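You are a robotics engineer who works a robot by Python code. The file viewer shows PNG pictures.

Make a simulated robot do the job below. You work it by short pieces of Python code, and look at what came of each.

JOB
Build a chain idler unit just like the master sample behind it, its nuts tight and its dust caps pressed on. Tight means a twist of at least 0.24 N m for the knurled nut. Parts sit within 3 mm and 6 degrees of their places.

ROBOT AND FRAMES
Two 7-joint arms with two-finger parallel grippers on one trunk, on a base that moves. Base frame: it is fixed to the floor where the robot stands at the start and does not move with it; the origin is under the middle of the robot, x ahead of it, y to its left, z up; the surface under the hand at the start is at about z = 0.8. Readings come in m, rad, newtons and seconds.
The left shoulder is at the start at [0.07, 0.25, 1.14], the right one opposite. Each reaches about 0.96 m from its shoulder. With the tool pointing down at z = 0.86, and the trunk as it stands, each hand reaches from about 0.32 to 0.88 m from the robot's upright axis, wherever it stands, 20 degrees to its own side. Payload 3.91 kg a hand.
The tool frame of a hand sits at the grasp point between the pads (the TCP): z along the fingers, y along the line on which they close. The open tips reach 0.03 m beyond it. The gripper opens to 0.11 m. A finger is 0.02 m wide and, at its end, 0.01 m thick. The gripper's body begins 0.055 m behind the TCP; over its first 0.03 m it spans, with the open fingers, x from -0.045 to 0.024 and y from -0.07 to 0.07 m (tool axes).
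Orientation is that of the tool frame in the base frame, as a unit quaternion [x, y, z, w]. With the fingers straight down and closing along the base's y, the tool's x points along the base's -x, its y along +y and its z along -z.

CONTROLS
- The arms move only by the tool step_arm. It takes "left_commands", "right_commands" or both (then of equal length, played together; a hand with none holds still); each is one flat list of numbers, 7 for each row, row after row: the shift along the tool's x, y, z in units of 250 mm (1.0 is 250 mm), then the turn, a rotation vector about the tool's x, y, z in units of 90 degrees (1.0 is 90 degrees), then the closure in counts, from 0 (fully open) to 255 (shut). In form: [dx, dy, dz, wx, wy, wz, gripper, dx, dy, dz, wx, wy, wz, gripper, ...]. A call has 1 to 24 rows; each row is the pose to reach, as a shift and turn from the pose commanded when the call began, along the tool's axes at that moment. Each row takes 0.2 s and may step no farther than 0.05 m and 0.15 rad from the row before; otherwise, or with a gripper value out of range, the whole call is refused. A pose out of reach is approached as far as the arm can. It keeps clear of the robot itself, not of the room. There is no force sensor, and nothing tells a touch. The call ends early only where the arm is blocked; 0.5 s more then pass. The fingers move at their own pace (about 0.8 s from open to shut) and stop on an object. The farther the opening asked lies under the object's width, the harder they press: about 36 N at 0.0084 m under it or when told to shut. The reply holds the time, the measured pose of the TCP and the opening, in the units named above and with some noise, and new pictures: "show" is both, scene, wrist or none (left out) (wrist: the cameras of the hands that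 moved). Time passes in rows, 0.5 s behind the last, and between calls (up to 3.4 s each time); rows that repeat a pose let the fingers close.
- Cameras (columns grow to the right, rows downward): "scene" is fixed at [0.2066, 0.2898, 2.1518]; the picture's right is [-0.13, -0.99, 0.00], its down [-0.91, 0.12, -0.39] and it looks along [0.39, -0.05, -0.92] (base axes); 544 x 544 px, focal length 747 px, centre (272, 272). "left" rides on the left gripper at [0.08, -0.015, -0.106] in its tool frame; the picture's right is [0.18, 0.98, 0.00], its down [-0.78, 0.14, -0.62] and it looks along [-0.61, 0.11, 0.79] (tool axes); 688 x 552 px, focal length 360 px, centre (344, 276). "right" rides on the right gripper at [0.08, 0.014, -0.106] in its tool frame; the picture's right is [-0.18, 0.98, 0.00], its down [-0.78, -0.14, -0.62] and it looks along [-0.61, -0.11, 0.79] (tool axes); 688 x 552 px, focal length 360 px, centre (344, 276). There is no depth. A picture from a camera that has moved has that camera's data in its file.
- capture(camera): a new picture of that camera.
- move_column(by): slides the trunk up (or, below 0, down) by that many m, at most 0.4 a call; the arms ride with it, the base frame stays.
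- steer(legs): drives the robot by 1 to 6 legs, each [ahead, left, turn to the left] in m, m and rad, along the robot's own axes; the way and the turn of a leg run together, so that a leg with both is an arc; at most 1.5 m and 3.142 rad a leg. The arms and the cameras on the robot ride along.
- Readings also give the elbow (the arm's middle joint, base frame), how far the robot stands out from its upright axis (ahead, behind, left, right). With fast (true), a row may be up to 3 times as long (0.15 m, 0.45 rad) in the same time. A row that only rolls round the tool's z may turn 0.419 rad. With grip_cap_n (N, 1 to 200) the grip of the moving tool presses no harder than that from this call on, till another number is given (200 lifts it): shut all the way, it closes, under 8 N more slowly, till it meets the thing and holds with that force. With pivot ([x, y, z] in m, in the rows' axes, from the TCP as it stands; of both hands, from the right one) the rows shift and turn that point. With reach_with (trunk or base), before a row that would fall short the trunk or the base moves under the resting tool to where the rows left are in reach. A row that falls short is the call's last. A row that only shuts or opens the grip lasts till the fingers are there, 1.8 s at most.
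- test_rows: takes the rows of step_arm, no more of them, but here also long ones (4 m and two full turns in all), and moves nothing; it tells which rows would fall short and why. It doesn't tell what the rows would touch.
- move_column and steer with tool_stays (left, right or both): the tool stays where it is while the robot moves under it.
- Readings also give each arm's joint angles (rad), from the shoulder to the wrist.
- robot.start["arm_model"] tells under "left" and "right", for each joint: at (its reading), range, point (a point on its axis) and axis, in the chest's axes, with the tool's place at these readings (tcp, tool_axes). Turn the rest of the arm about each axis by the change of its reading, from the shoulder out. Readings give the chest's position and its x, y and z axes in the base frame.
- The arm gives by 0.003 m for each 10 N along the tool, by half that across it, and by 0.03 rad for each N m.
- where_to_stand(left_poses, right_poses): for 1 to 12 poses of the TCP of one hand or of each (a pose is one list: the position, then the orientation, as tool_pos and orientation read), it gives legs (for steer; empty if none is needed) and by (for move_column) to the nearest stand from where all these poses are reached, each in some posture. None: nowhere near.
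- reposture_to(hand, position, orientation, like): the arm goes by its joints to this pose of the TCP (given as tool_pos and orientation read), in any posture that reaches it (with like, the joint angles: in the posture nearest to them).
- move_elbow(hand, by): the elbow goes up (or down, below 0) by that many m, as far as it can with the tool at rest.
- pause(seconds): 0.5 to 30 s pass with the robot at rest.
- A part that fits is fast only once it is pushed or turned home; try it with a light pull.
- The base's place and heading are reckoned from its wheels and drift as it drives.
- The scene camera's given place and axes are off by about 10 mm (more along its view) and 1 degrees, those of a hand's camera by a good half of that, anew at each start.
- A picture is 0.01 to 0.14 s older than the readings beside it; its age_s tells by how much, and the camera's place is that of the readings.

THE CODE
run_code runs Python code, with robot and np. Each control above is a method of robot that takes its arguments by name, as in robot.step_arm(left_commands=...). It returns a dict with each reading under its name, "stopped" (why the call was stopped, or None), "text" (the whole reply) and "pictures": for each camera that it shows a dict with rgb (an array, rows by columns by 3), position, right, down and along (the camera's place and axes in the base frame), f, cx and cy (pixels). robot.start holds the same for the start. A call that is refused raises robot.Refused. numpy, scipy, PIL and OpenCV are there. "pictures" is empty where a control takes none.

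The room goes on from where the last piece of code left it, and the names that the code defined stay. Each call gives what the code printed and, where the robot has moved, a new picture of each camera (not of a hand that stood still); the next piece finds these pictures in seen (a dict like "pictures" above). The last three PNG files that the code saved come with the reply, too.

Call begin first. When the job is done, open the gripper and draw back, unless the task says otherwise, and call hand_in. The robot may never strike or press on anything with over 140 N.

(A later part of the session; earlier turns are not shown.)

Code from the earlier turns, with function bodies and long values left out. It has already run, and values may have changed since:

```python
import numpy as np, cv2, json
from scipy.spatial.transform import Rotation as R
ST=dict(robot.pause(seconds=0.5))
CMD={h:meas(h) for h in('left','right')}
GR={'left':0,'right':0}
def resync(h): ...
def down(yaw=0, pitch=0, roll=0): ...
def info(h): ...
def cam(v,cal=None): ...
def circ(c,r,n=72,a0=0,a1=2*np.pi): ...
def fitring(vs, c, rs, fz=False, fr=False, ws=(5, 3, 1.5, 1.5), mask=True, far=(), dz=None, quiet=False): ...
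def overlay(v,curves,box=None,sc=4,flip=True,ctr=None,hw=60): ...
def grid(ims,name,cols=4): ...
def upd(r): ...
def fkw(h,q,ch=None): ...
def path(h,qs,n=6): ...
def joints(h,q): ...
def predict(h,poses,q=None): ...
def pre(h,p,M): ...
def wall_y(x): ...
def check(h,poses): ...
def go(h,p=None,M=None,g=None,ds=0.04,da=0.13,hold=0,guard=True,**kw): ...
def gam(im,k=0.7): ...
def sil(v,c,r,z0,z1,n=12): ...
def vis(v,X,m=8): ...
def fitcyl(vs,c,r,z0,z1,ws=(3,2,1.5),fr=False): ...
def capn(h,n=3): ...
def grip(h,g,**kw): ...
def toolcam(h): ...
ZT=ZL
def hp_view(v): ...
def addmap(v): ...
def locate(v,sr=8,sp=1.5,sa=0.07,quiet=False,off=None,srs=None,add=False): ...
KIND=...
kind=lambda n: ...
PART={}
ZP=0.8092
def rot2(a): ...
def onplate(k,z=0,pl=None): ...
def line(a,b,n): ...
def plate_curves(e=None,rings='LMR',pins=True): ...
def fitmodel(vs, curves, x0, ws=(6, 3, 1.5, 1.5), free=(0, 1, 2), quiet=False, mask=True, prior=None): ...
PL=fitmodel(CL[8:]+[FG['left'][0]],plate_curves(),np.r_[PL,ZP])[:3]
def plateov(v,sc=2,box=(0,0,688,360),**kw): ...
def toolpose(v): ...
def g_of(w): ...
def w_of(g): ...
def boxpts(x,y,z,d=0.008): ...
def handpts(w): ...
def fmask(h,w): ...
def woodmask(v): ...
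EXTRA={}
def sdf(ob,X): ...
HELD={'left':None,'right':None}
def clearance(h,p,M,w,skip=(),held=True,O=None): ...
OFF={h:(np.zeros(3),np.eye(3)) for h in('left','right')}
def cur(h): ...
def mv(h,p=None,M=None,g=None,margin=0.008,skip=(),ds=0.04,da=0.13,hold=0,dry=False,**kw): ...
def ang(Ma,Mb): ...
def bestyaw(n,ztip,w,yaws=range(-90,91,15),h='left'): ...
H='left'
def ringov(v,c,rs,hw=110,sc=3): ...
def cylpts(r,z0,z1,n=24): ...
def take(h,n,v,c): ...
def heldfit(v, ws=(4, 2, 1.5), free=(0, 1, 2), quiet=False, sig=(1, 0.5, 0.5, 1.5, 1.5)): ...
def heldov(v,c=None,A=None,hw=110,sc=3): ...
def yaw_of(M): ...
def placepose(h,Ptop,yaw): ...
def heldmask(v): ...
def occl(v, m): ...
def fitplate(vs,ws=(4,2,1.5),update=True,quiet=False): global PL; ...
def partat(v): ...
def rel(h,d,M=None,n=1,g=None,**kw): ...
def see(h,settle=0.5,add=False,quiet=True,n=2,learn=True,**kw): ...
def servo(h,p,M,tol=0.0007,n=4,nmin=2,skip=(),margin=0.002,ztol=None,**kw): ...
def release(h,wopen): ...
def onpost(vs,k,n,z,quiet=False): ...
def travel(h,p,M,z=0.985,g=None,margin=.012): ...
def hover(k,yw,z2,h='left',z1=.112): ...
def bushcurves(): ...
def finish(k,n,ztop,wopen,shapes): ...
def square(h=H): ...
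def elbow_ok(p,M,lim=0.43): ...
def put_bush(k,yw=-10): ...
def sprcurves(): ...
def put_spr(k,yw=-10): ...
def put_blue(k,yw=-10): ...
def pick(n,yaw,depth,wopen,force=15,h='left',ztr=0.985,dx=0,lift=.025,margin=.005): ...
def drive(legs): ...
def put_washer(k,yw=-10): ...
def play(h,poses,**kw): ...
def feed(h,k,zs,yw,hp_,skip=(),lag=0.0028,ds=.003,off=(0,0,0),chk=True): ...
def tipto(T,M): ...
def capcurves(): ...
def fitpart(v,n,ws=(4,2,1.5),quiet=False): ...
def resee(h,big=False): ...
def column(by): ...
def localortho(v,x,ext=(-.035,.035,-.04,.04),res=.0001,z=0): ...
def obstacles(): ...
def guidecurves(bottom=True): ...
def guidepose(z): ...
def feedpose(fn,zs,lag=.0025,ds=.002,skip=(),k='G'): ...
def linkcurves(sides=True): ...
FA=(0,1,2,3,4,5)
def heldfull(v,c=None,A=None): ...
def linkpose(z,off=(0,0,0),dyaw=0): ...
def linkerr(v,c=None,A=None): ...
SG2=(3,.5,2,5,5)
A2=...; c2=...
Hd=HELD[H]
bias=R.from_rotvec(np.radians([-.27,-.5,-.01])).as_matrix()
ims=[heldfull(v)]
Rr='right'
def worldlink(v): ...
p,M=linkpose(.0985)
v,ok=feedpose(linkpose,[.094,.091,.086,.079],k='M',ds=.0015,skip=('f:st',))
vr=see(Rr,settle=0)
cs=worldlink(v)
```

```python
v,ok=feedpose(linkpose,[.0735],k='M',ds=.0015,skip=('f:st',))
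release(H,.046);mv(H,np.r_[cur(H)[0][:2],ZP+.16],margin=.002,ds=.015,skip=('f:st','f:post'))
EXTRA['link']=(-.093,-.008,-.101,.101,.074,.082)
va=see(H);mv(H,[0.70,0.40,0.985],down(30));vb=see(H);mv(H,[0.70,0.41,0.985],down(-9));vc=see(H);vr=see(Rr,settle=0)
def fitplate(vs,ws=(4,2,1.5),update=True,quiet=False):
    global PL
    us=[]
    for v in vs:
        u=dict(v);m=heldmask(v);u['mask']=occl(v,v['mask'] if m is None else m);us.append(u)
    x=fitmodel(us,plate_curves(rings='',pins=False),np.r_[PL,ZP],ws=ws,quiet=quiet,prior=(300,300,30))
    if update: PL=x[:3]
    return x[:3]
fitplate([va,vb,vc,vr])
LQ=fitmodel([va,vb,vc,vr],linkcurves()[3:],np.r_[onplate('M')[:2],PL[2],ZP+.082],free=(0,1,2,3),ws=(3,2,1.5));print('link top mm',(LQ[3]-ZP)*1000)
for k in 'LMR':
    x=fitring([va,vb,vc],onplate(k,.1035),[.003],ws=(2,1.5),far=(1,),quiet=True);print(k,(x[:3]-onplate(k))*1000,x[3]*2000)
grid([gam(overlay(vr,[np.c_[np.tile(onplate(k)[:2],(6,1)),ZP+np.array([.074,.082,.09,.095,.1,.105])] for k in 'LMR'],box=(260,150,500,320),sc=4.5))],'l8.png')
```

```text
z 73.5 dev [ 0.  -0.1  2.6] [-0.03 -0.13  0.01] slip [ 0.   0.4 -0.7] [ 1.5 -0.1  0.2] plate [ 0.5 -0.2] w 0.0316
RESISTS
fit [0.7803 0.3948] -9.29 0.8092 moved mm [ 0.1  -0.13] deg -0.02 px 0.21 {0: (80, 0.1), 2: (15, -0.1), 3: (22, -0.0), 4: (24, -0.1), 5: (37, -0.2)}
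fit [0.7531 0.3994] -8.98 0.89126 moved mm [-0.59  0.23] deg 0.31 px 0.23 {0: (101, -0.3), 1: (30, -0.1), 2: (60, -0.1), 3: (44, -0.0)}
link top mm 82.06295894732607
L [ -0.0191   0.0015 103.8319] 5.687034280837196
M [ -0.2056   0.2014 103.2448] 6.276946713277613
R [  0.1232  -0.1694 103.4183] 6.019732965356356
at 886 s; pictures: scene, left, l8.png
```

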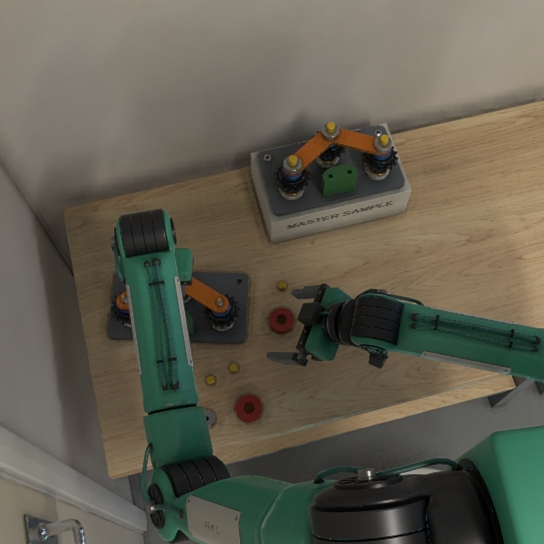

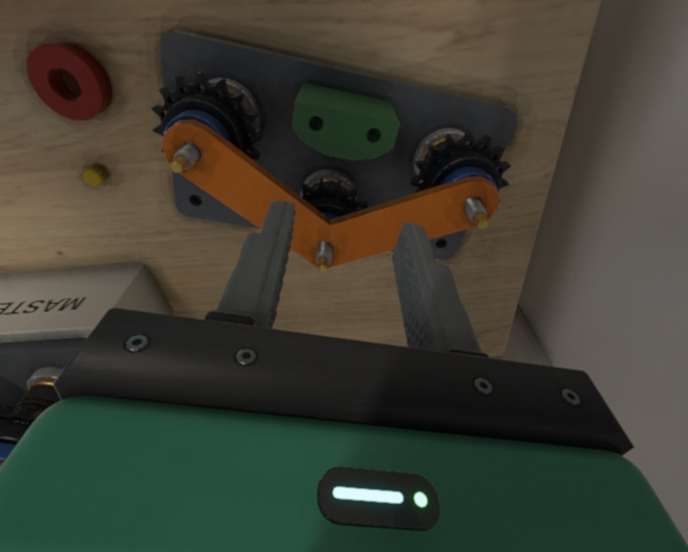

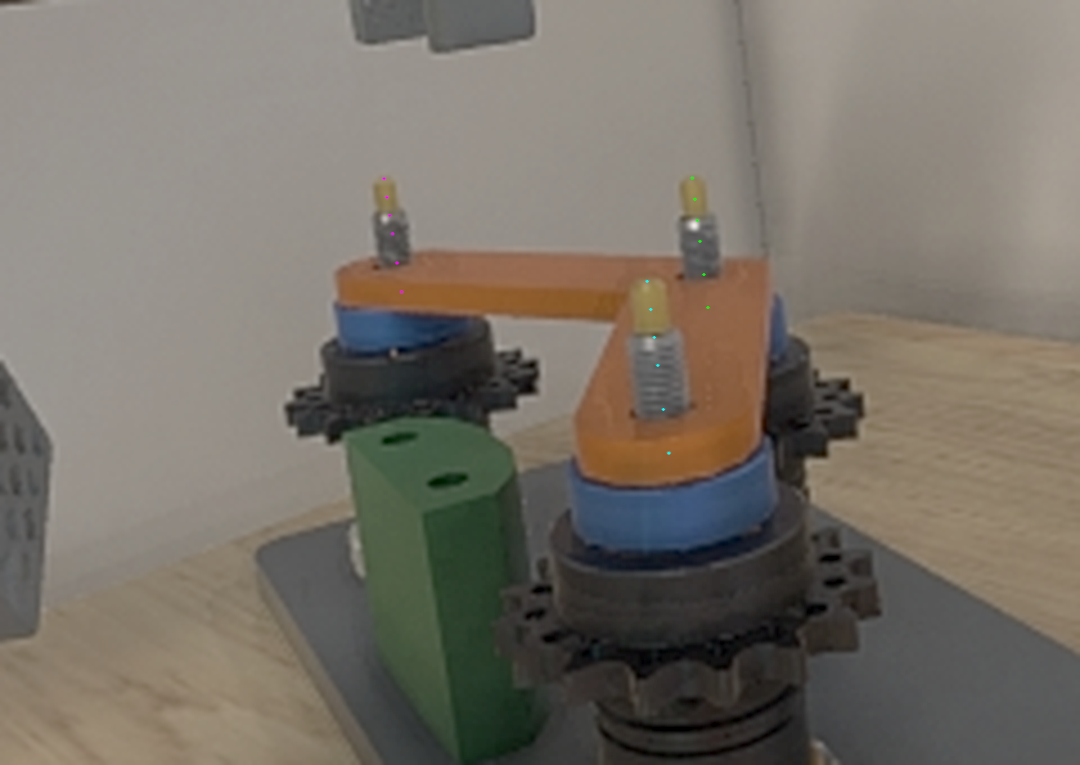

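```python
from scipy.spatial import cKDTree
del EXTRA['link']
_obst3=obstacles
def obstacles():
    O=_obst3()
    for k in 'LR':
        a=onplate('M');d=onplate(k)-a;O['stlink'+k]=('b',a[0],a[1],np.arctan2(d[1],d[0]),-.012,.115,-.016,.016,ZP+.074,ZP+.082)
    return O
_clear=clearance
def clearance(h,p,M,w,skip=(),held=True,O=None):
    out=_clear(h,p,M,w,skip,held,O);o='right' if h=='left' else 'left';po,Mo=cur(o)
    if np.linalg.norm(po-p)<0.42:
        A=np.vstack(handpts(ST[o+'_grip_width']))[::3]@Mo.T+po;B=np.vstack(handpts(w))[::3]@M.T+p
        out=sorted(out+[(float(cKDTree(A).query(B)[0].min().round(4))-.012,'other hand')])[:3]
    return out
KIND['nut']['h']=.0118
for n in('nut1','nut2','nut3'): PART[n][2]=ZT+.0118
mv(H,[0.60,0.41,0.97],down(0));mv(H,[0.53,0.385,0.93],down(10))
ims=pick('nut3',10,.0092,.05,force=10,ztr=.92,dx=0);grid(ims,'n1.png')
```

```text
clear [(0.0138, 'f:red2'), (0.03319999999999999, 'other hand'), (0.0489, 'f:cap2')]
fit [0.5067 0.3717] 0.0 0.80909 moved mm [0.47 0.11] deg 0.0 px 0.16 {0: (42, -0.1), 1: (36, 0.0)}
servo 1 err mm [ 0.56  0.22 -0.58] deg [-0.05 -0.05 -0.24]
fit [0.5062 0.372 ] 0.0 0.80909 moved mm [-0.51  0.34] deg 0.0 px 0.15 {0: (24, -0.1), 1: (36, -0.0)}
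w 0.0314 0.0314 in tool [ 0.98  0.12 20.59] tilt [0.16 0.08]
held shift mm [ 0.   -0.06 -0.02] tilt [0. 0. 0.] n [24, 36] res 0.27 c [ 0.98  0.07 20.57]
left pos [0.5052 0.3744 0.8591] err mm [ 0.  -0.1 -1.4] deg [-0.1   0.22 -0.23] w 0.0314 q [-0.279, 0.33, 0.176, 1.74, 0.361, -1.511, 0.058] elb [0.137, 0.323, 1.091] chest [0.1588, -0.0557, 1.4598]
at 902 s; pictures: scene, left, n1.png
```

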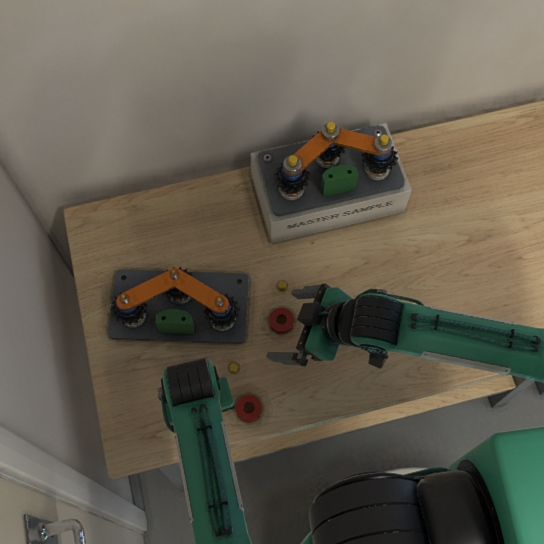

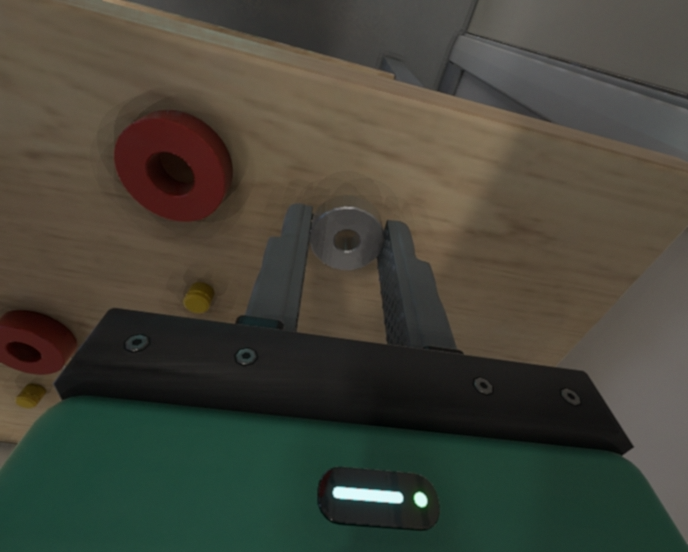

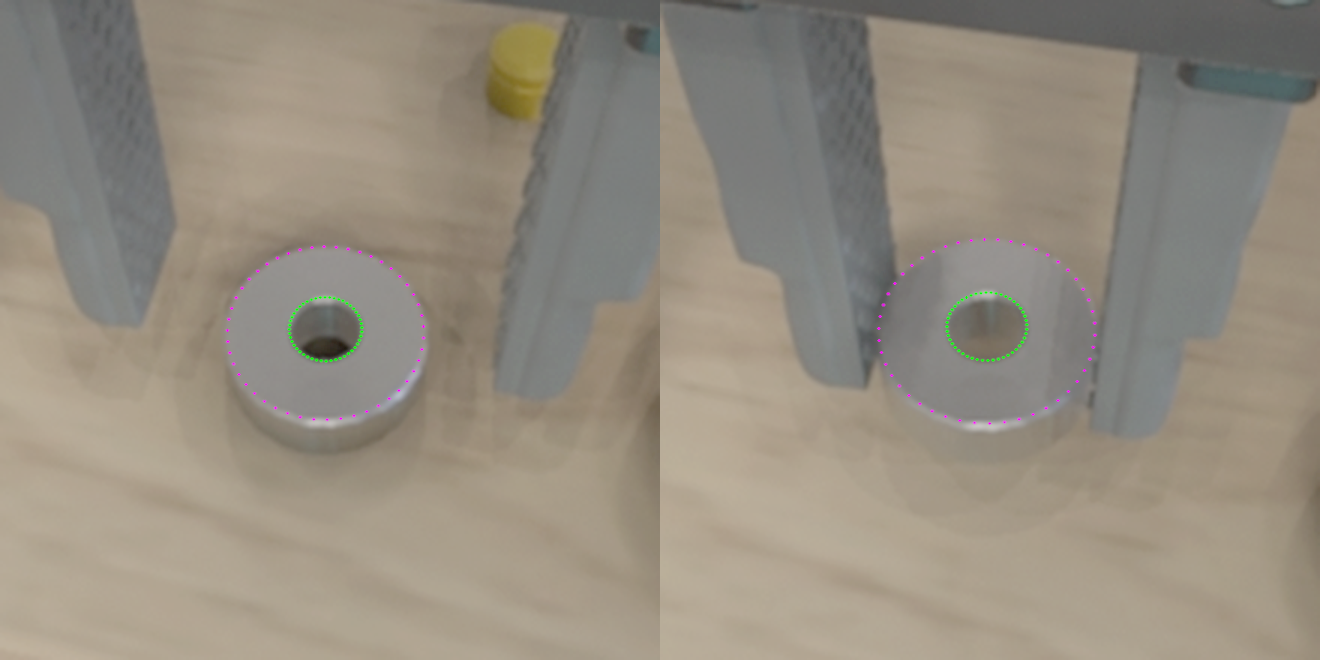

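```python
square();k='R';hp_=.0118
mv(H,[0.55,0.38,0.95],ds=.02);p,M=placepose(H,onplate(k,.125+hp_),60);mv(H,[0.62,0.37,p[2]],down(40),ds=.02);mv(H,p,M,ds=.02)
p,M=placepose(H,onplate(k,.115+hp_),150);mv(H,p,M,margin=.005);v=servo(H,p,M,tol=.001);heldfit(v);info(H)
ROLL=[]
def roll(h,deg,dz=0,step=20,pivot=None,**kw):
    # turn about the vertical through the pivot (tool frame); deg<0 is clockwise from above
    p0,M0=CMD[h];n=int(np.ceil(abs(deg)/step));pv=np.zeros(3) if pivot is None else np.array(pivot);ax=OFF[h][1].T@[0,0,1.]
    poses=[]
    for i in range(1,n+1):
        Mi=R.from_rotvec(ax*np.radians(deg*i/n)).as_matrix()@M0;poses.append((p0+M0@pv-Mi@pv+[0,0,dz*i/n],Mi,GR[h]))
    if not check(h,poses): raise RuntimeError('guard')
    if not play(h,poses,**kw): raise RuntimeError('short')
def rollz(h,deg,dz=0,step=20,**kw):
    p0,M0=CMD[h];n=int(np.ceil(abs(deg)/step))
    poses=[(p0+M0[:,2]*(-dz*i/n),M0@R.from_rotvec([0,0,-np.radians(deg*i/n)]).as_matrix(),GR[h]) for i in range(1,n+1)]
    if not check(h,poses): raise RuntimeError('guard')
    if not play(h,poses,**kw): raise RuntimeError('short')
for i in range(7):
    v=see(H,learn=False);ROLL.append((yaw_of(v['tp'][1]),v['tp'][0]-CMD[H][0]))
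    print(round(ROLL[-1][0],1),'tcp-cmd',(ROLL[-1][1]*1000).round(2),'nut',((partat(v)-onplate(k))*1000).round(2),'tilt',np.degrees((v['tp'][1]@HELD[H]['A'])[:2,2]).round(2),ST['left_joint angles'],ST['left_elbow'])
    if i<6: rollz(H,-30,step=15)
```

```text
servo 2 err mm [-0.27  0.22  0.  ] deg [ 0.1  -0.08 -0.03]
held shift mm [-0.18 -0.02  0.15] tilt [0. 0. 0.] n [24, 36] res 0.27 c [ 0.81  0.1  20.74]
left pos [0.6882 0.3243 0.9583] err mm [-0.3 -1.2  0.4] deg [-0.1  -0.05 -0.12] w 0.0314 q [0.335, -0.173, 0.552, 1.585, -0.319, -1.775, 2.056] elb [0.3723, 0.1327, 1.0906] chest [0.1612, -0.0587, 1.4595]
150.0 tcp-cmd [ 1.04 -1.24 -1.31] nut [ -0.25   0.33 126.78] tilt [-0.09 -0.08] [0.335, -0.173, 0.552, 1.585, -0.319, -1.775, 2.056] [0.3723, 0.1327, 1.0906]
120.4 tcp-cmd [ 1.32 -1.62 -1.43] nut [ -0.44  -0.37 126.65] tilt [ 0.06 -0.1 ] [0.284, -0.07, 0.422, 1.58, -0.18, -1.806, 1.663] [0.3521, 0.1705, 1.0806]
90.2 tcp-cmd [ 1.02 -1.08 -1.7 ] nut [ -1.12   0.1  126.39] tilt [-0.38 -0.17] [0.243, 0.033, 0.304, 1.583, -0.04, -1.815, 1.258] [0.3376, 0.2105, 1.0763]
60.2 tcp-cmd [ 1.04 -0.12 -2.15] nut [ -1.62   1.2  125.94] tilt [-0.33 -0.  ] [0.215, 0.159, 0.173, 1.58, 0.122, -1.812, 0.876] [0.3246, 0.2571, 1.078]
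30.2 tcp-cmd [ 0.68 -0.61 -2.21] nut [ -2.33   1.22 125.88] tilt [-0.29 -0.22] [0.201, 0.272, 0.047, 1.581, 0.26, -1.789, 0.48] [0.3223, 0.2978, 1.0877]
0.2 tcp-cmd [ 1.03 -0.02 -1.94] nut [ -2.09   2.27 126.15] tilt [-0.21 -0.02] [0.204, 0.387, -0.075, 1.578, 0.398, -1.751, 0.073] [0.3184, 0.3419, 1.099]
-29.7 tcp-cmd [ 0.75 -0.62 -1.15] nut [ -2.12   2.07 126.93] tilt [-0.36  0.25] [0.218, 0.496, -0.197, 1.585, 0.525, -1.696, -0.34] [0.3184, 0.3796, 1.1174]
at 921 s; pictures: scene, left
```

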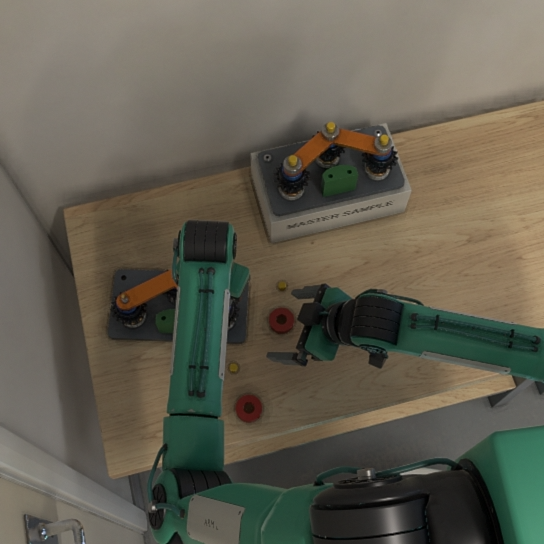

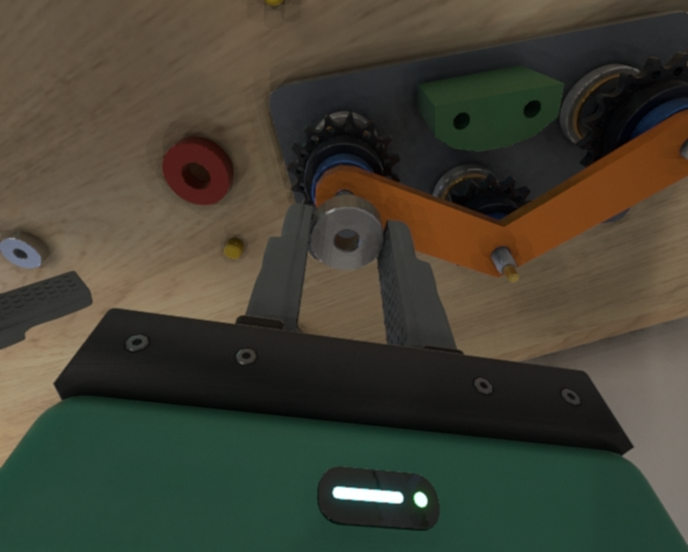

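```python
rollz(H,180,step=20)
p,M=placepose(H,onplate(k,.108+hp_),150);v=servo(H,p,M,tol=.0008,ds=.004,skip=('h:post',))
p,M=placepose(H,onplate(k,.0985+hp_),150);v=servo(H,p,M,tol=.0004,nmin=3,n=6,ds=.003,skip=('h:post',))
def nutstate(v,k):
    c,A=heldfit(v,quiet=True,free=(1,2),sig=(1,1,3,1,1));p,M=v['tp']
    return (p+M@c-onplate(k))*1000-[0,0,11.8],(c-HELD[H]['c'])*1000
for z in(.095,.092,.089,.086,.083):
    p,M=placepose(H,onplate(k,z+hp_),150);mv(H,p,M,ds=.0015,skip=('h:','f:stlink'),margin=.001);v=see(H,learn=False);a,b=nutstate(v,k)
    print(z,'dev',(v['dev'][0]*1000).round(1),v['dev'][1].round(2),'nut bottom',a.round(1),'slip',b.round(1),v['w'])
    if v['dev'][0][2]>.002 or b[2]<-1.5: break
vr=see(Rr,settle=0)
def side(vr,k,sc=7,hw=45,zs=(.082,.094,.106)): return gam(overlay(vr,[circ(onplate(k,z),.016,24)[0] for z in zs],ctr=onplate(k,.092),hw=hw,sc=sc))
grid([gam(heldov(v,hw=70,sc=4.5)),side(vr,k)],'n2.png')
```

```text
servo 2 err mm [-0.12  0.42 -0.67] deg [ 0.06 -0.04  0.04]
servo 5 err mm [ 0.1  -0.32 -0.25] deg [ 0.06 -0.05  0.03]
0.095 dev [-0.2  0.3  0.5] [ 0.08 -0.05  0.03] nut bottom [-0.1  0.3 95.3] slip [ 0.  -0.   0.1] 0.0314
0.092 dev [0.3 0.3 0.9] [ 0.06 -0.06  0.03] nut bottom [ 0.3  0.3 92.8] slip [ 0.  -0.   0.1] 0.0314
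0.089 dev [ 0.3 -0.4  0.5] [-0.01  0.24  0.02] nut bottom [ 0.2 -0.3 89.8] slip [ 0.  -0.1 -0.3] 0.0314
0.086 dev [ 0.2 -0.4  2.8] [0.03 0.04 0.05] nut bottom [ 0.3 -0.3 89.9] slip [ 0.  -0.1 -1.1] 0.0314
at 936 s; pictures: scene, left, n2.png
```

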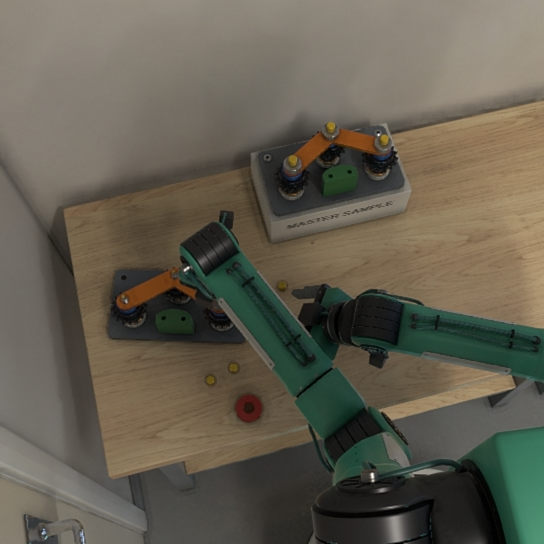

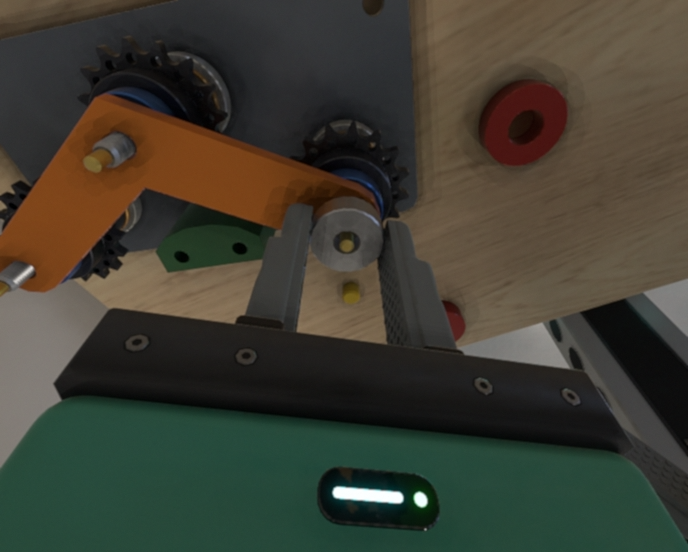

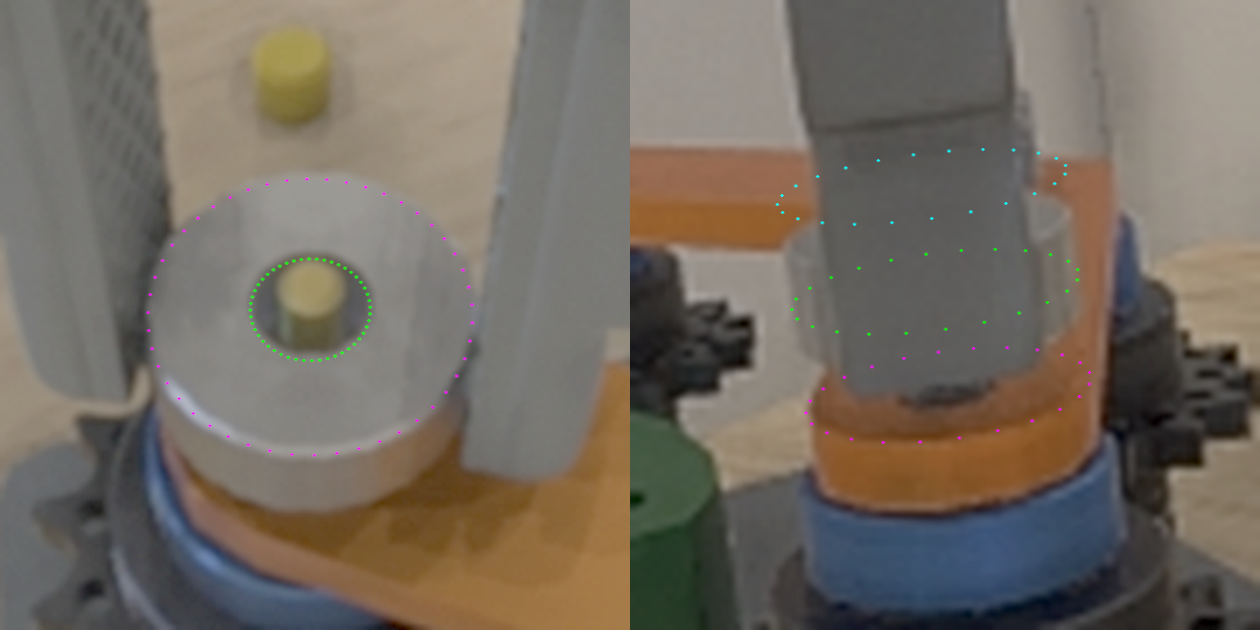

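```python
c_,_=heldfit(v,quiet=True,free=(2,),sig=(1,1,3,1,1));HELD[H]['c']=c_
def turnto(k,y0,y1,z0,z1,da=8.0):
    n=int(np.ceil(abs(y1-y0)/da));poses=[]
    for i in range(1,n+1):
        p,M=placepose(H,onplate(k,z0+(z1-z0)*i/n+.0118),y0+(y1-y0)*i/n);poses.append((p-OFF[H][0],OFF[H][1].T@M,GR[H]))
    if not check(H,poses): raise RuntimeError('guard')
    return play(H,poses)
def twist(v): return v['dev'][1][2]
def rep(tag,k):
    v=see(H,learn=False);a,b=nutstate(v,k);pl=fitplate([v],update=False,quiet=True)
    print(tag,'dev',(v['dev'][0]*1000).round(1),v['dev'][1].round(2),'nut',a.round(1),'slip',b.round(1),'w',v['w'],'plate',((pl-PL)[:2]*1000).round(1),np.degrees(pl[2]-PL[2]).round(2));return v,a[2]/1000
p,M=placepose(H,onplate(k,.0885+hp_),150);mv(H,p,M,ds=.0015,skip=('h:','f:stlink'),margin=.001);v,zn=rep('start',k)
y=150;zc=.0885
for i in range(3):
    zc2=zn-.0015;turnto(k,y,y-30,zc,zc2);y-=30;zc=zc2;v,zn=rep('yaw %d'%y,k)
vr=see(Rr,settle=0);grid([gam(heldov(v,hw=70,sc=4.5)),side(vr,k)],'n3.png')
```

```text
start dev [ 0.3 -0.5  1.4] [0.04 0.15 0.04] nut [ 0.3 -0.4 90. ] slip [ 0.  -0.1 -0.1] w 0.0314 plate [ 0.2 -0.2] 0.04
yaw 120 dev [ 0.3 -0.5  1.3] [-0.08  0.21 -0.05] nut [ 0.3 -0.5 90.3] slip [ 0.  -0.1 -0.5] w 0.0315 plate [-0.  0.] 0.18
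yaw 90 dev [ 0.  -0.5  0.7] [-0.24  0.18  0.11] nut [ 0.1 -0.5 90.2] slip [ 0.  -0.1 -0.8] w 0.0315 plate [-0.3 -0.2] 0.26
yaw 60 dev [-0.2 -0.3  0.5] [-0.33  0.32 -0.03] nut [-0.2 -0.5 90. ] slip [ 0.  -0.1 -0.8] w 0.0315 plate [0.  0.3] -0.12
at 942 s; pictures: scene, left, n3.png
```

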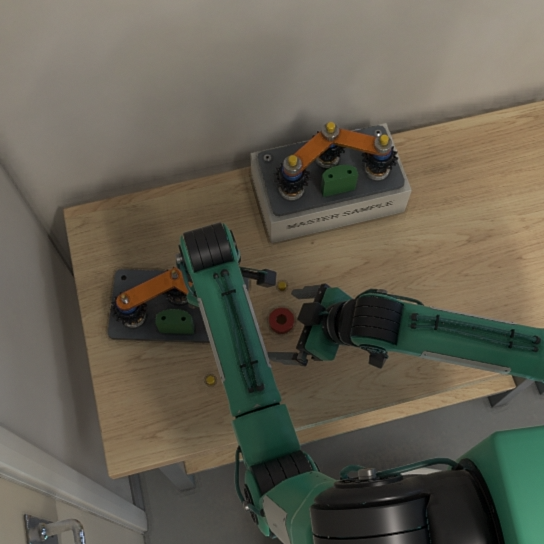

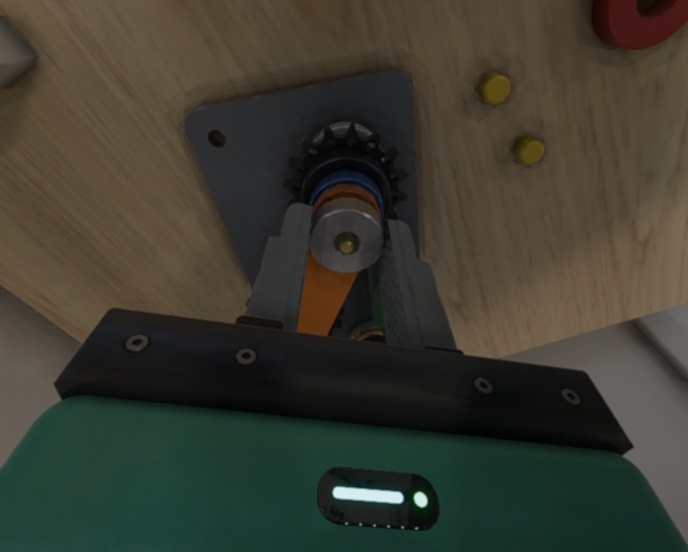

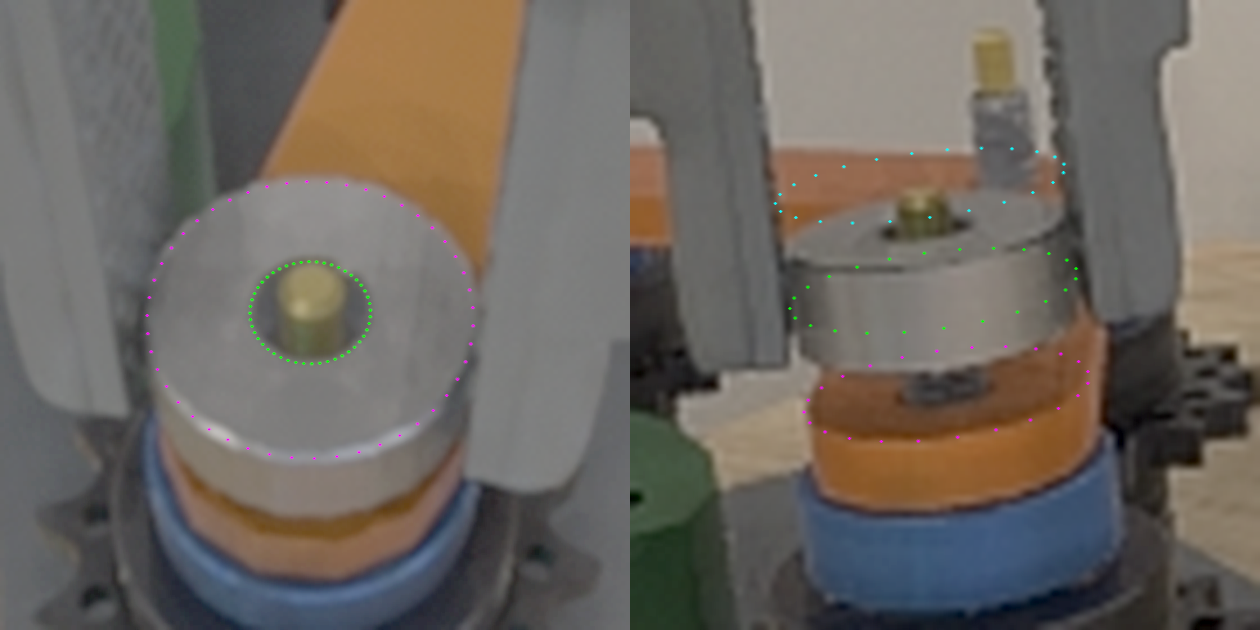

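```python
def nuth(k,z0,vr=None,ws=(4,2,1.5)):
    vr=vr or see(Rr,settle=0,learn=False);c=onplate(k,z0);d=cam(vr)[0]-c;a=np.arctan2(d[1],d[0])
    cs=[(circ([0,0,0.0003],.0157,24,a-.7,a+.7),0),(circ([0,0,.0118],.0155,24,a-.7,a+.7),0)]
    x=fitmodel([vr],cs,[c[0],c[1],0,c[2]],ws=ws,free=(3,),quiet=True,prior=[1]);return x[3]-ZP,vr
print(nuth(k,.09,vr)[0]*1000)
for i in range(2):
    zc2=zn-.0015;turnto(k,y,y-45,zc,zc2);y-=45;zc=zc2;v,zn=rep('yaw %d'%y,k)
grip(H,g_of(.042));p0,M0=cur(H);rollz(H,90,step=20)
z_,vr=nuth(k,.0895);print('after 180',z_*1000)
grid([side(vr,k)],'n4.png')
```

```text
89.12967484915934
yaw 15 dev [-0.5  0.   0.4] [-0.37  0.18  0.  ] nut [-0.5 -0.3 89.9] slip [ 0.  -0.2 -1. ] w 0.0315 plate [-0.6  0. ] 0.33
yaw -30 dev [-0.4  0.5  0.5] [-0.31  0.12 -0.03] nut [-0.5  0.2 90. ] slip [ 0.  -0.2 -1.1] w 0.0315 plate [-0.4  0.3] 0.12
after 180 88.5770416132613
at 949 s; pictures: scene, left, n4.png
```

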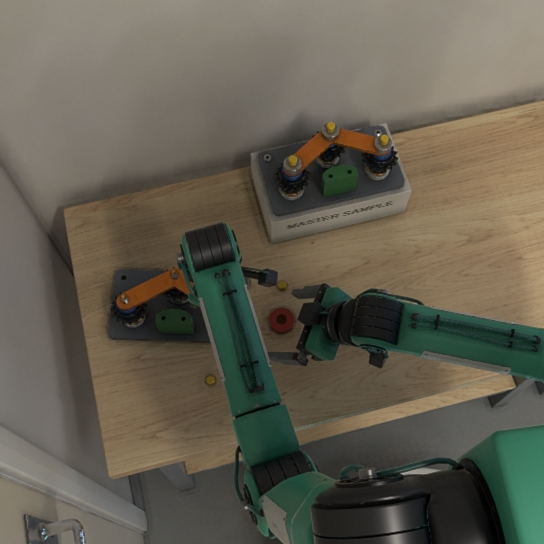

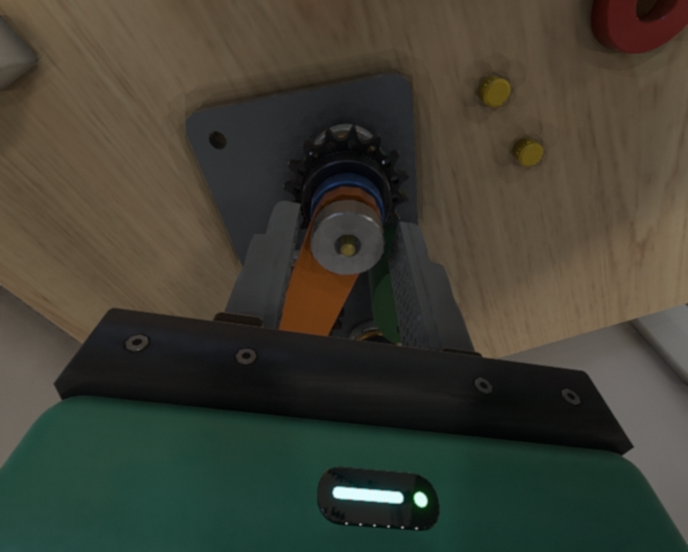

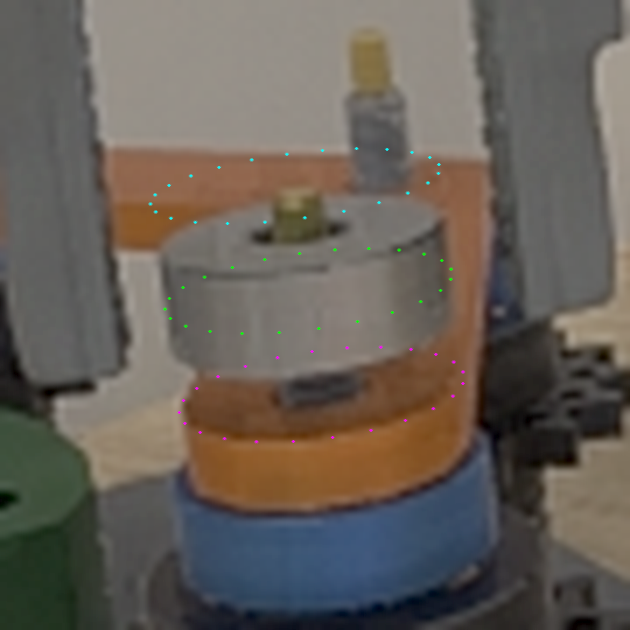

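```python
NUTH=dict(n='nut3',c=np.array([0,0,.0207]),A=np.diag([-1.,1,-1]),pts=cylpts(.016,0,-.0118)@np.diag([-1.,1,-1])+[0,0,.0207])
def yawnow(): return yaw_of(cur(H)[1])
def wind(k,y1,z):
    # fingers open: roll to yaw y1, centred on the stud, ready to grip a nut whose bottom is at z
    HELD[H]=dict(NUTH);y0=yawnow()
    if y0<-100: y0+=360
    p,M=placepose(H,onplate(k,z+.0118),y0);HELD[H]=None
    mv(H,p,M,skip=('f:st','f:post'),ds=.004,margin=.001)
    if abs(y1-y0)>1: rollz(H,y1-y0,step=22)
    HELD[H]=dict(NUTH);p,M=placepose(H,onplate(k,z+.0118),y1);HELD[H]=None
    for i in range(3):
        mv(H,p,M,skip=('f:st','f:post'),ds=.004,margin=.001);v=see(H);e=v['tp'][0]-p
        if i and np.linalg.norm(e[:2])<.0007 and abs(e[2])<.001: break
    return e
def stroke(k,z,y0=165,y1=-45,force=10,pitch=.0015,zmin=.082,gauge=True,mid=None):
    wind(k,y0,z);HELD[H]=dict(NUTH);w=grip(H,255,grip_cap_n=force)
    ys=[y0]+(mid or [])+[y1];zf=lambda y:max(zmin,z-pitch*(y0-y)/360)
    for a,b in zip(ys[:-1],ys[1:]):
        turnto(k,a,b,zf(a),zf(b));v,_=rep('yaw %d'%b,k)
    grip(H,g_of(.042));HELD[H]=None;z1=zf(y1)
    if gauge:
        rollz(H,gauge_yaw-y1,step=22);z1,vr=nuth(k,z1-.0005);LAST['vr']=vr;print('gauge',round(z1*1000,2))
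    return z1
LAST={};gauge_yaw=60;HELD[H]=None
z=.0890
z=stroke(k,z,mid=[60])+.0005;z=stroke(k,z,mid=[60])+.0005
grid([side(LAST['vr'],k)],'n5.png')
```

```text
yaw 60 dev [-0.6 -1.2 -0.1] [-0.27  0.13  0.14] nut [-0.4 -1.4 90.6] slip [ 0.  -0.2 -2.1] w 0.0307 plate [-0.   0.1] -0.09
yaw -45 dev [-0.9  0.7  0.3] [-0.01 -0.08 -0.2 ] nut [-1.   0.6 89.8] slip [ 0.  -0.2 -1.4] w 0.0306 plate [-0.2  0.1] 0.07
gauge 87.87
yaw 60 dev [-0.2 -0.5  0.5] [-0.09  0.01  0.07] nut [-0.2 -0.5 88.5] slip [ 0.   0.  -0.1] w 0.0307 plate [-0.   0.3] -0.08
yaw -45 dev [-0.5  0.3  0.2] [-0.05 -0.04 -0.08] nut [-0.5  0.3 88.2] slip [ 0.  -0.  -0.5] w 0.0307 plate [-0.5  0.1] 0.14
gauge 86.97
at 981 s; pictures: scene, n5.png
```

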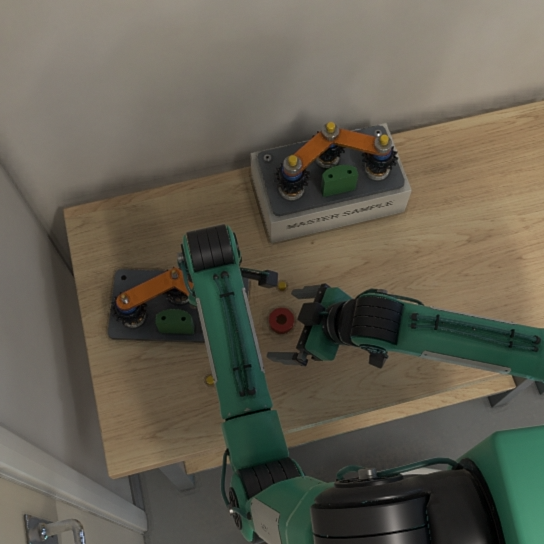

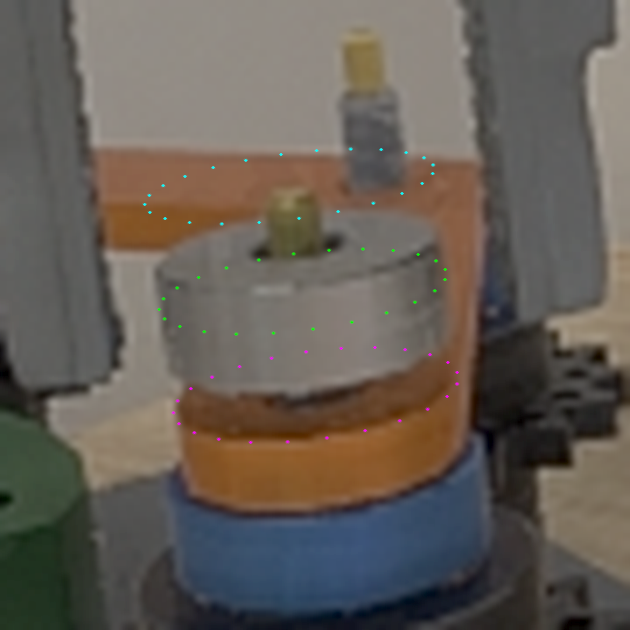

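```python
for i in range(4): z=stroke(k,z)+.0005
grid([side(LAST['vr'],k)],'n6.png');info(H)
```

```text
yaw -45 dev [-0.  -0.1  0.2] [-0.04 -0.01 -0.06] nut [ 0.  -0.  86.4] slip [0.  0.1 0.4] w 0.0309 plate [-0.3  0.1] 0.1
gauge 86.18
yaw -45 dev [-0.1  0.2 -0.4] [-0.22  0.05 -0.07] nut [-0.1  0.1 85.9] slip [ 0.   0.1 -0.5] w 0.0307 plate [-0.4  0.2] 0.14
gauge 85.3
yaw -45 dev [-0.1 -0.1  0.3] [-0.02 -0.1   0.08] nut [ 0.  -0.1 84.5] slip [0.  0.1 0.7] w 0.0309 plate [-0.6  0.1] 0.18
gauge 84.36
yaw -45 dev [-0.5  0.5  0.2] [-0.21  0.1  -0.3 ] nut [-0.5  0.4 84.8] slip [ 0.  -0.1 -0.6] w 0.0308 plate [-0.7  0.4] 0.33
gauge 83.45
left pos [0.6898 0.3231 0.9278] err mm [ 0.8 -1.5  0.1] deg [-0.18 -0.3  -0.25] w 0.0424 q [0.194, 0.216, 0.093, 1.517, 0.199, -1.724, 0.939] elb [0.3212, 0.2779, 1.081] chest [0.1596, -0.0568, 1.4614]
at 1041 s; pictures: scene, n6.png
```

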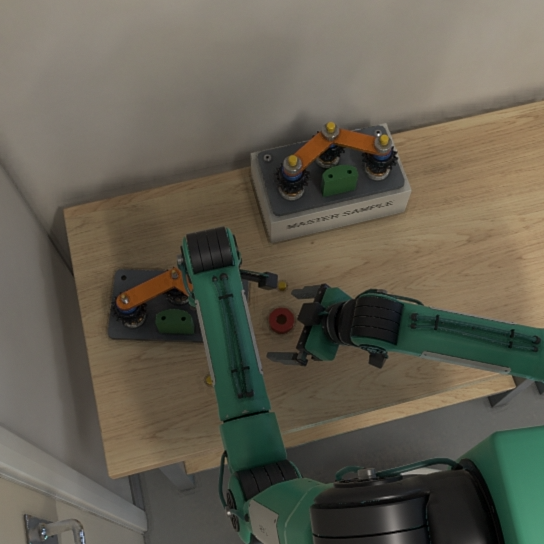

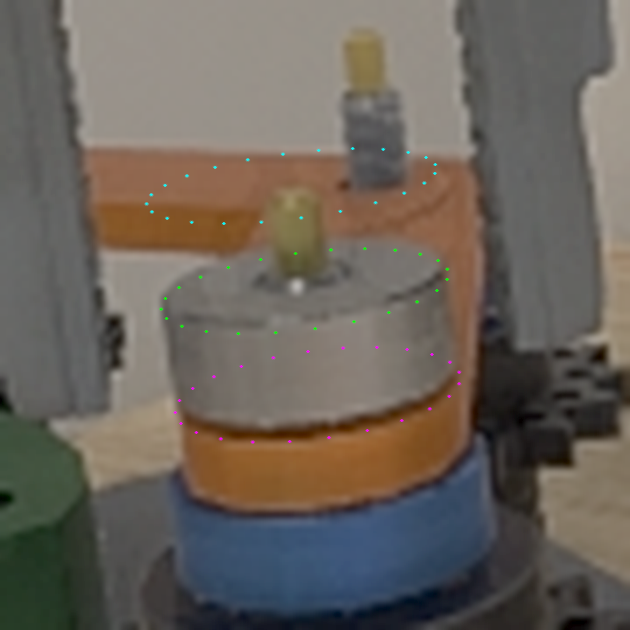

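```python
vr=LAST['vr'];fitplate([vr],update=False);v=see(H);fitplate([v,vr])
def rplate():
    vr=see(Rr,settle=0,learn=False,n=1);return fitplate([vr],update=False,quiet=True)
def finestroke(k,z,y0=165,y1=-45,step=30,force=10,stop=0.9,zmin=.0825):
    wind(k,y0,z);HELD[H]=dict(NUTH);w=grip(H,255,grip_cap_n=force);y=y0;pl0=rplate();v=see(H,learn=False);t0=twist(v)
    print('start twist',round(t0,2),'w',w);zf=lambda y:max(zmin,z-.0015*(y0-y)/360);out=[]
    while y>y1+1:
        turnto(k,y,y-step,zf(y),zf(y-step));y-=step;v=see(H,learn=False);pl=rplate();dp=np.degrees(pl[2]-pl0[2]);out.append(twist(v))
        print('yaw',y,'twist',round(twist(v),2),'dev',(v['dev'][0]*1000).round(1),'w',v['w'],'plate',((onplate(k,pl=pl)-onplate(k,pl=pl0))[:2]*1000).round(1),round(dp,2))
        if twist(v)>stop or abs(dp)>1.0: break
    return y,zf(y),out
def letgo(k,y,z):
    grip(H,g_of(.042));HELD[H]=None;rollz(H,gauge_yaw-y,step=22);z1,vr=nuth(k,z-.0005);LAST['vr']=vr;print('gauge',round(z1*1000,2));return z1
y,z,_=finestroke(k,z);z=letgo(k,y,z)+.0005
grid([side(LAST['vr'],k)],'n7.png')
```

```text
fit [0.7799 0.3948] -9.14 0.8092 moved mm [-0.41  0.04] deg 0.15 px 0.06 {0: (41, 0.0), 2: (5, 0.0), 5: (24, -0.1)}
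fit [0.7799 0.3948] -9.18 0.8092 moved mm [-0.39  0.01] deg 0.11 px 0.12 {0: (62, 0.0), 1: (21, 0.2), 2: (5, 0.1), 5: (48, -0.2)}
start twist 0.06 w 0.0306
yaw 135 twist -0.07 dev [-0.1  0.6 -0.2] w 0.0306 plate [0.  0.1] 0.01
yaw 105 twist -0.11 dev [ 0.1  0.5 -0.3] w 0.0306 plate [-0.   0.1] 0.01
yaw 75 twist -0.25 dev [ 0.3  0.5 -0.3] w 0.0306 plate [0.  0.1] -0.02
yaw 45 twist -0.28 dev [ 0.1  0.1 -0.2] w 0.0306 plate [0. 0.] -0.0
yaw 15 twist -0.35 dev [-0.   0.2 -0.1] w 0.0306 plate [0.  0.1] -0.0
yaw -15 twist -0.14 dev [-0.2  0.2 -0. ] w 0.0306 plate [0. 0.] 0.0
yaw -45 twist 0.17 dev [-0.1  0.3 -0. ] w 0.0306 plate [-0. -0.] 0.02
gauge 82.85
at 1063 s; pictures: scene, n7.png
```

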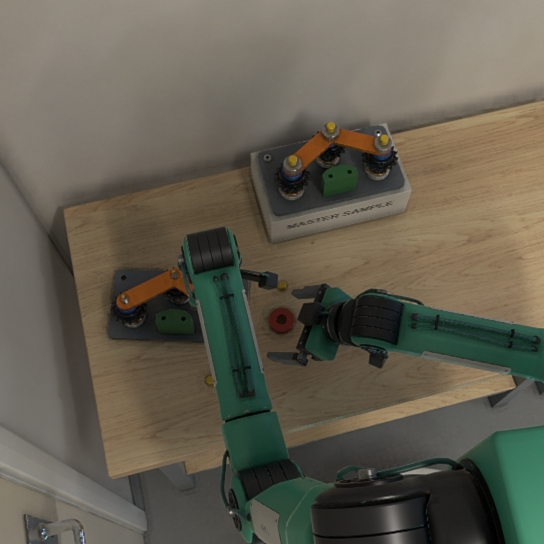

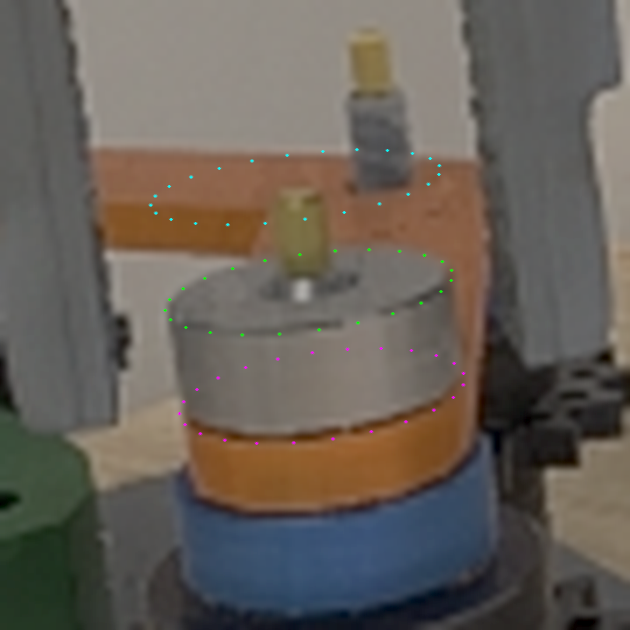

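```python
import inspect
y,z,tw=finestroke(k,z,step=30,force=10,stop=0.9,zmin=.0822)
print(y,z,tw)
```

```text
start twist -0.0 w 0.0306
yaw 135 twist -0.04 dev [-0.1  0.5  0.1] w 0.0306 plate [-0.  0.] -0.02
yaw 105 twist -0.28 dev [0.1 0.4 0.1] w 0.0306 plate [-0.  0.] -0.03
yaw 75 twist -0.14 dev [0.3 0.5 0.1] w 0.0306 plate [-0.  0.] -0.01
yaw 45 twist -0.03 dev [0.4 0.3 0.3] w 0.0306 plate [-0.  0.] -0.02
yaw 15 twist 0.01 dev [-0.1 -0.1  0.3] w 0.0306 plate [-0.   0.1] -0.02
yaw -15 twist -0.04 dev [-0.3  0.2  0.2] w 0.0313 plate [-0.  0.] -0.01
yaw -45 twist 0.01 dev [0.  0.3 1. ] w 0.0313 plate [-0.   0.1] -0.04
-45 0.08247255137209665 [np.float64(-0.04351440465199018), np.float64(-0.2804534371174334), np.float64(-0.1409212557550978), np.float64(-0.032150148941022236), np.float64(0.011997089358769687), np.float64(-0.04215395696293764), np.float64(0.007163324685305207)]
at 1082 s; pictures: scene, left
```

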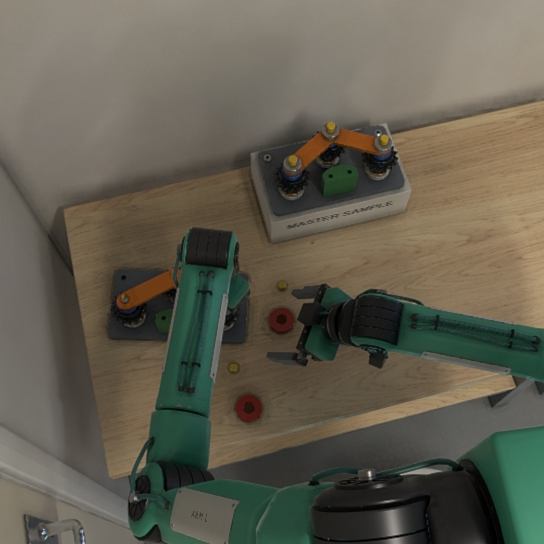

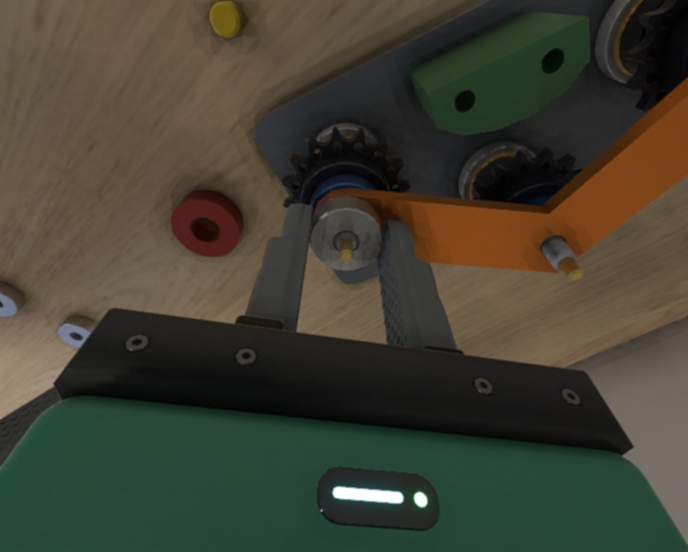

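```python
z=letgo(k,y,z)
grid([side(LAST['vr'],k,zs=())],'r_a1.png',1)
```

```text
gauge 82.34
at 1084 s; pictures: scene, left, r_a1.png
```

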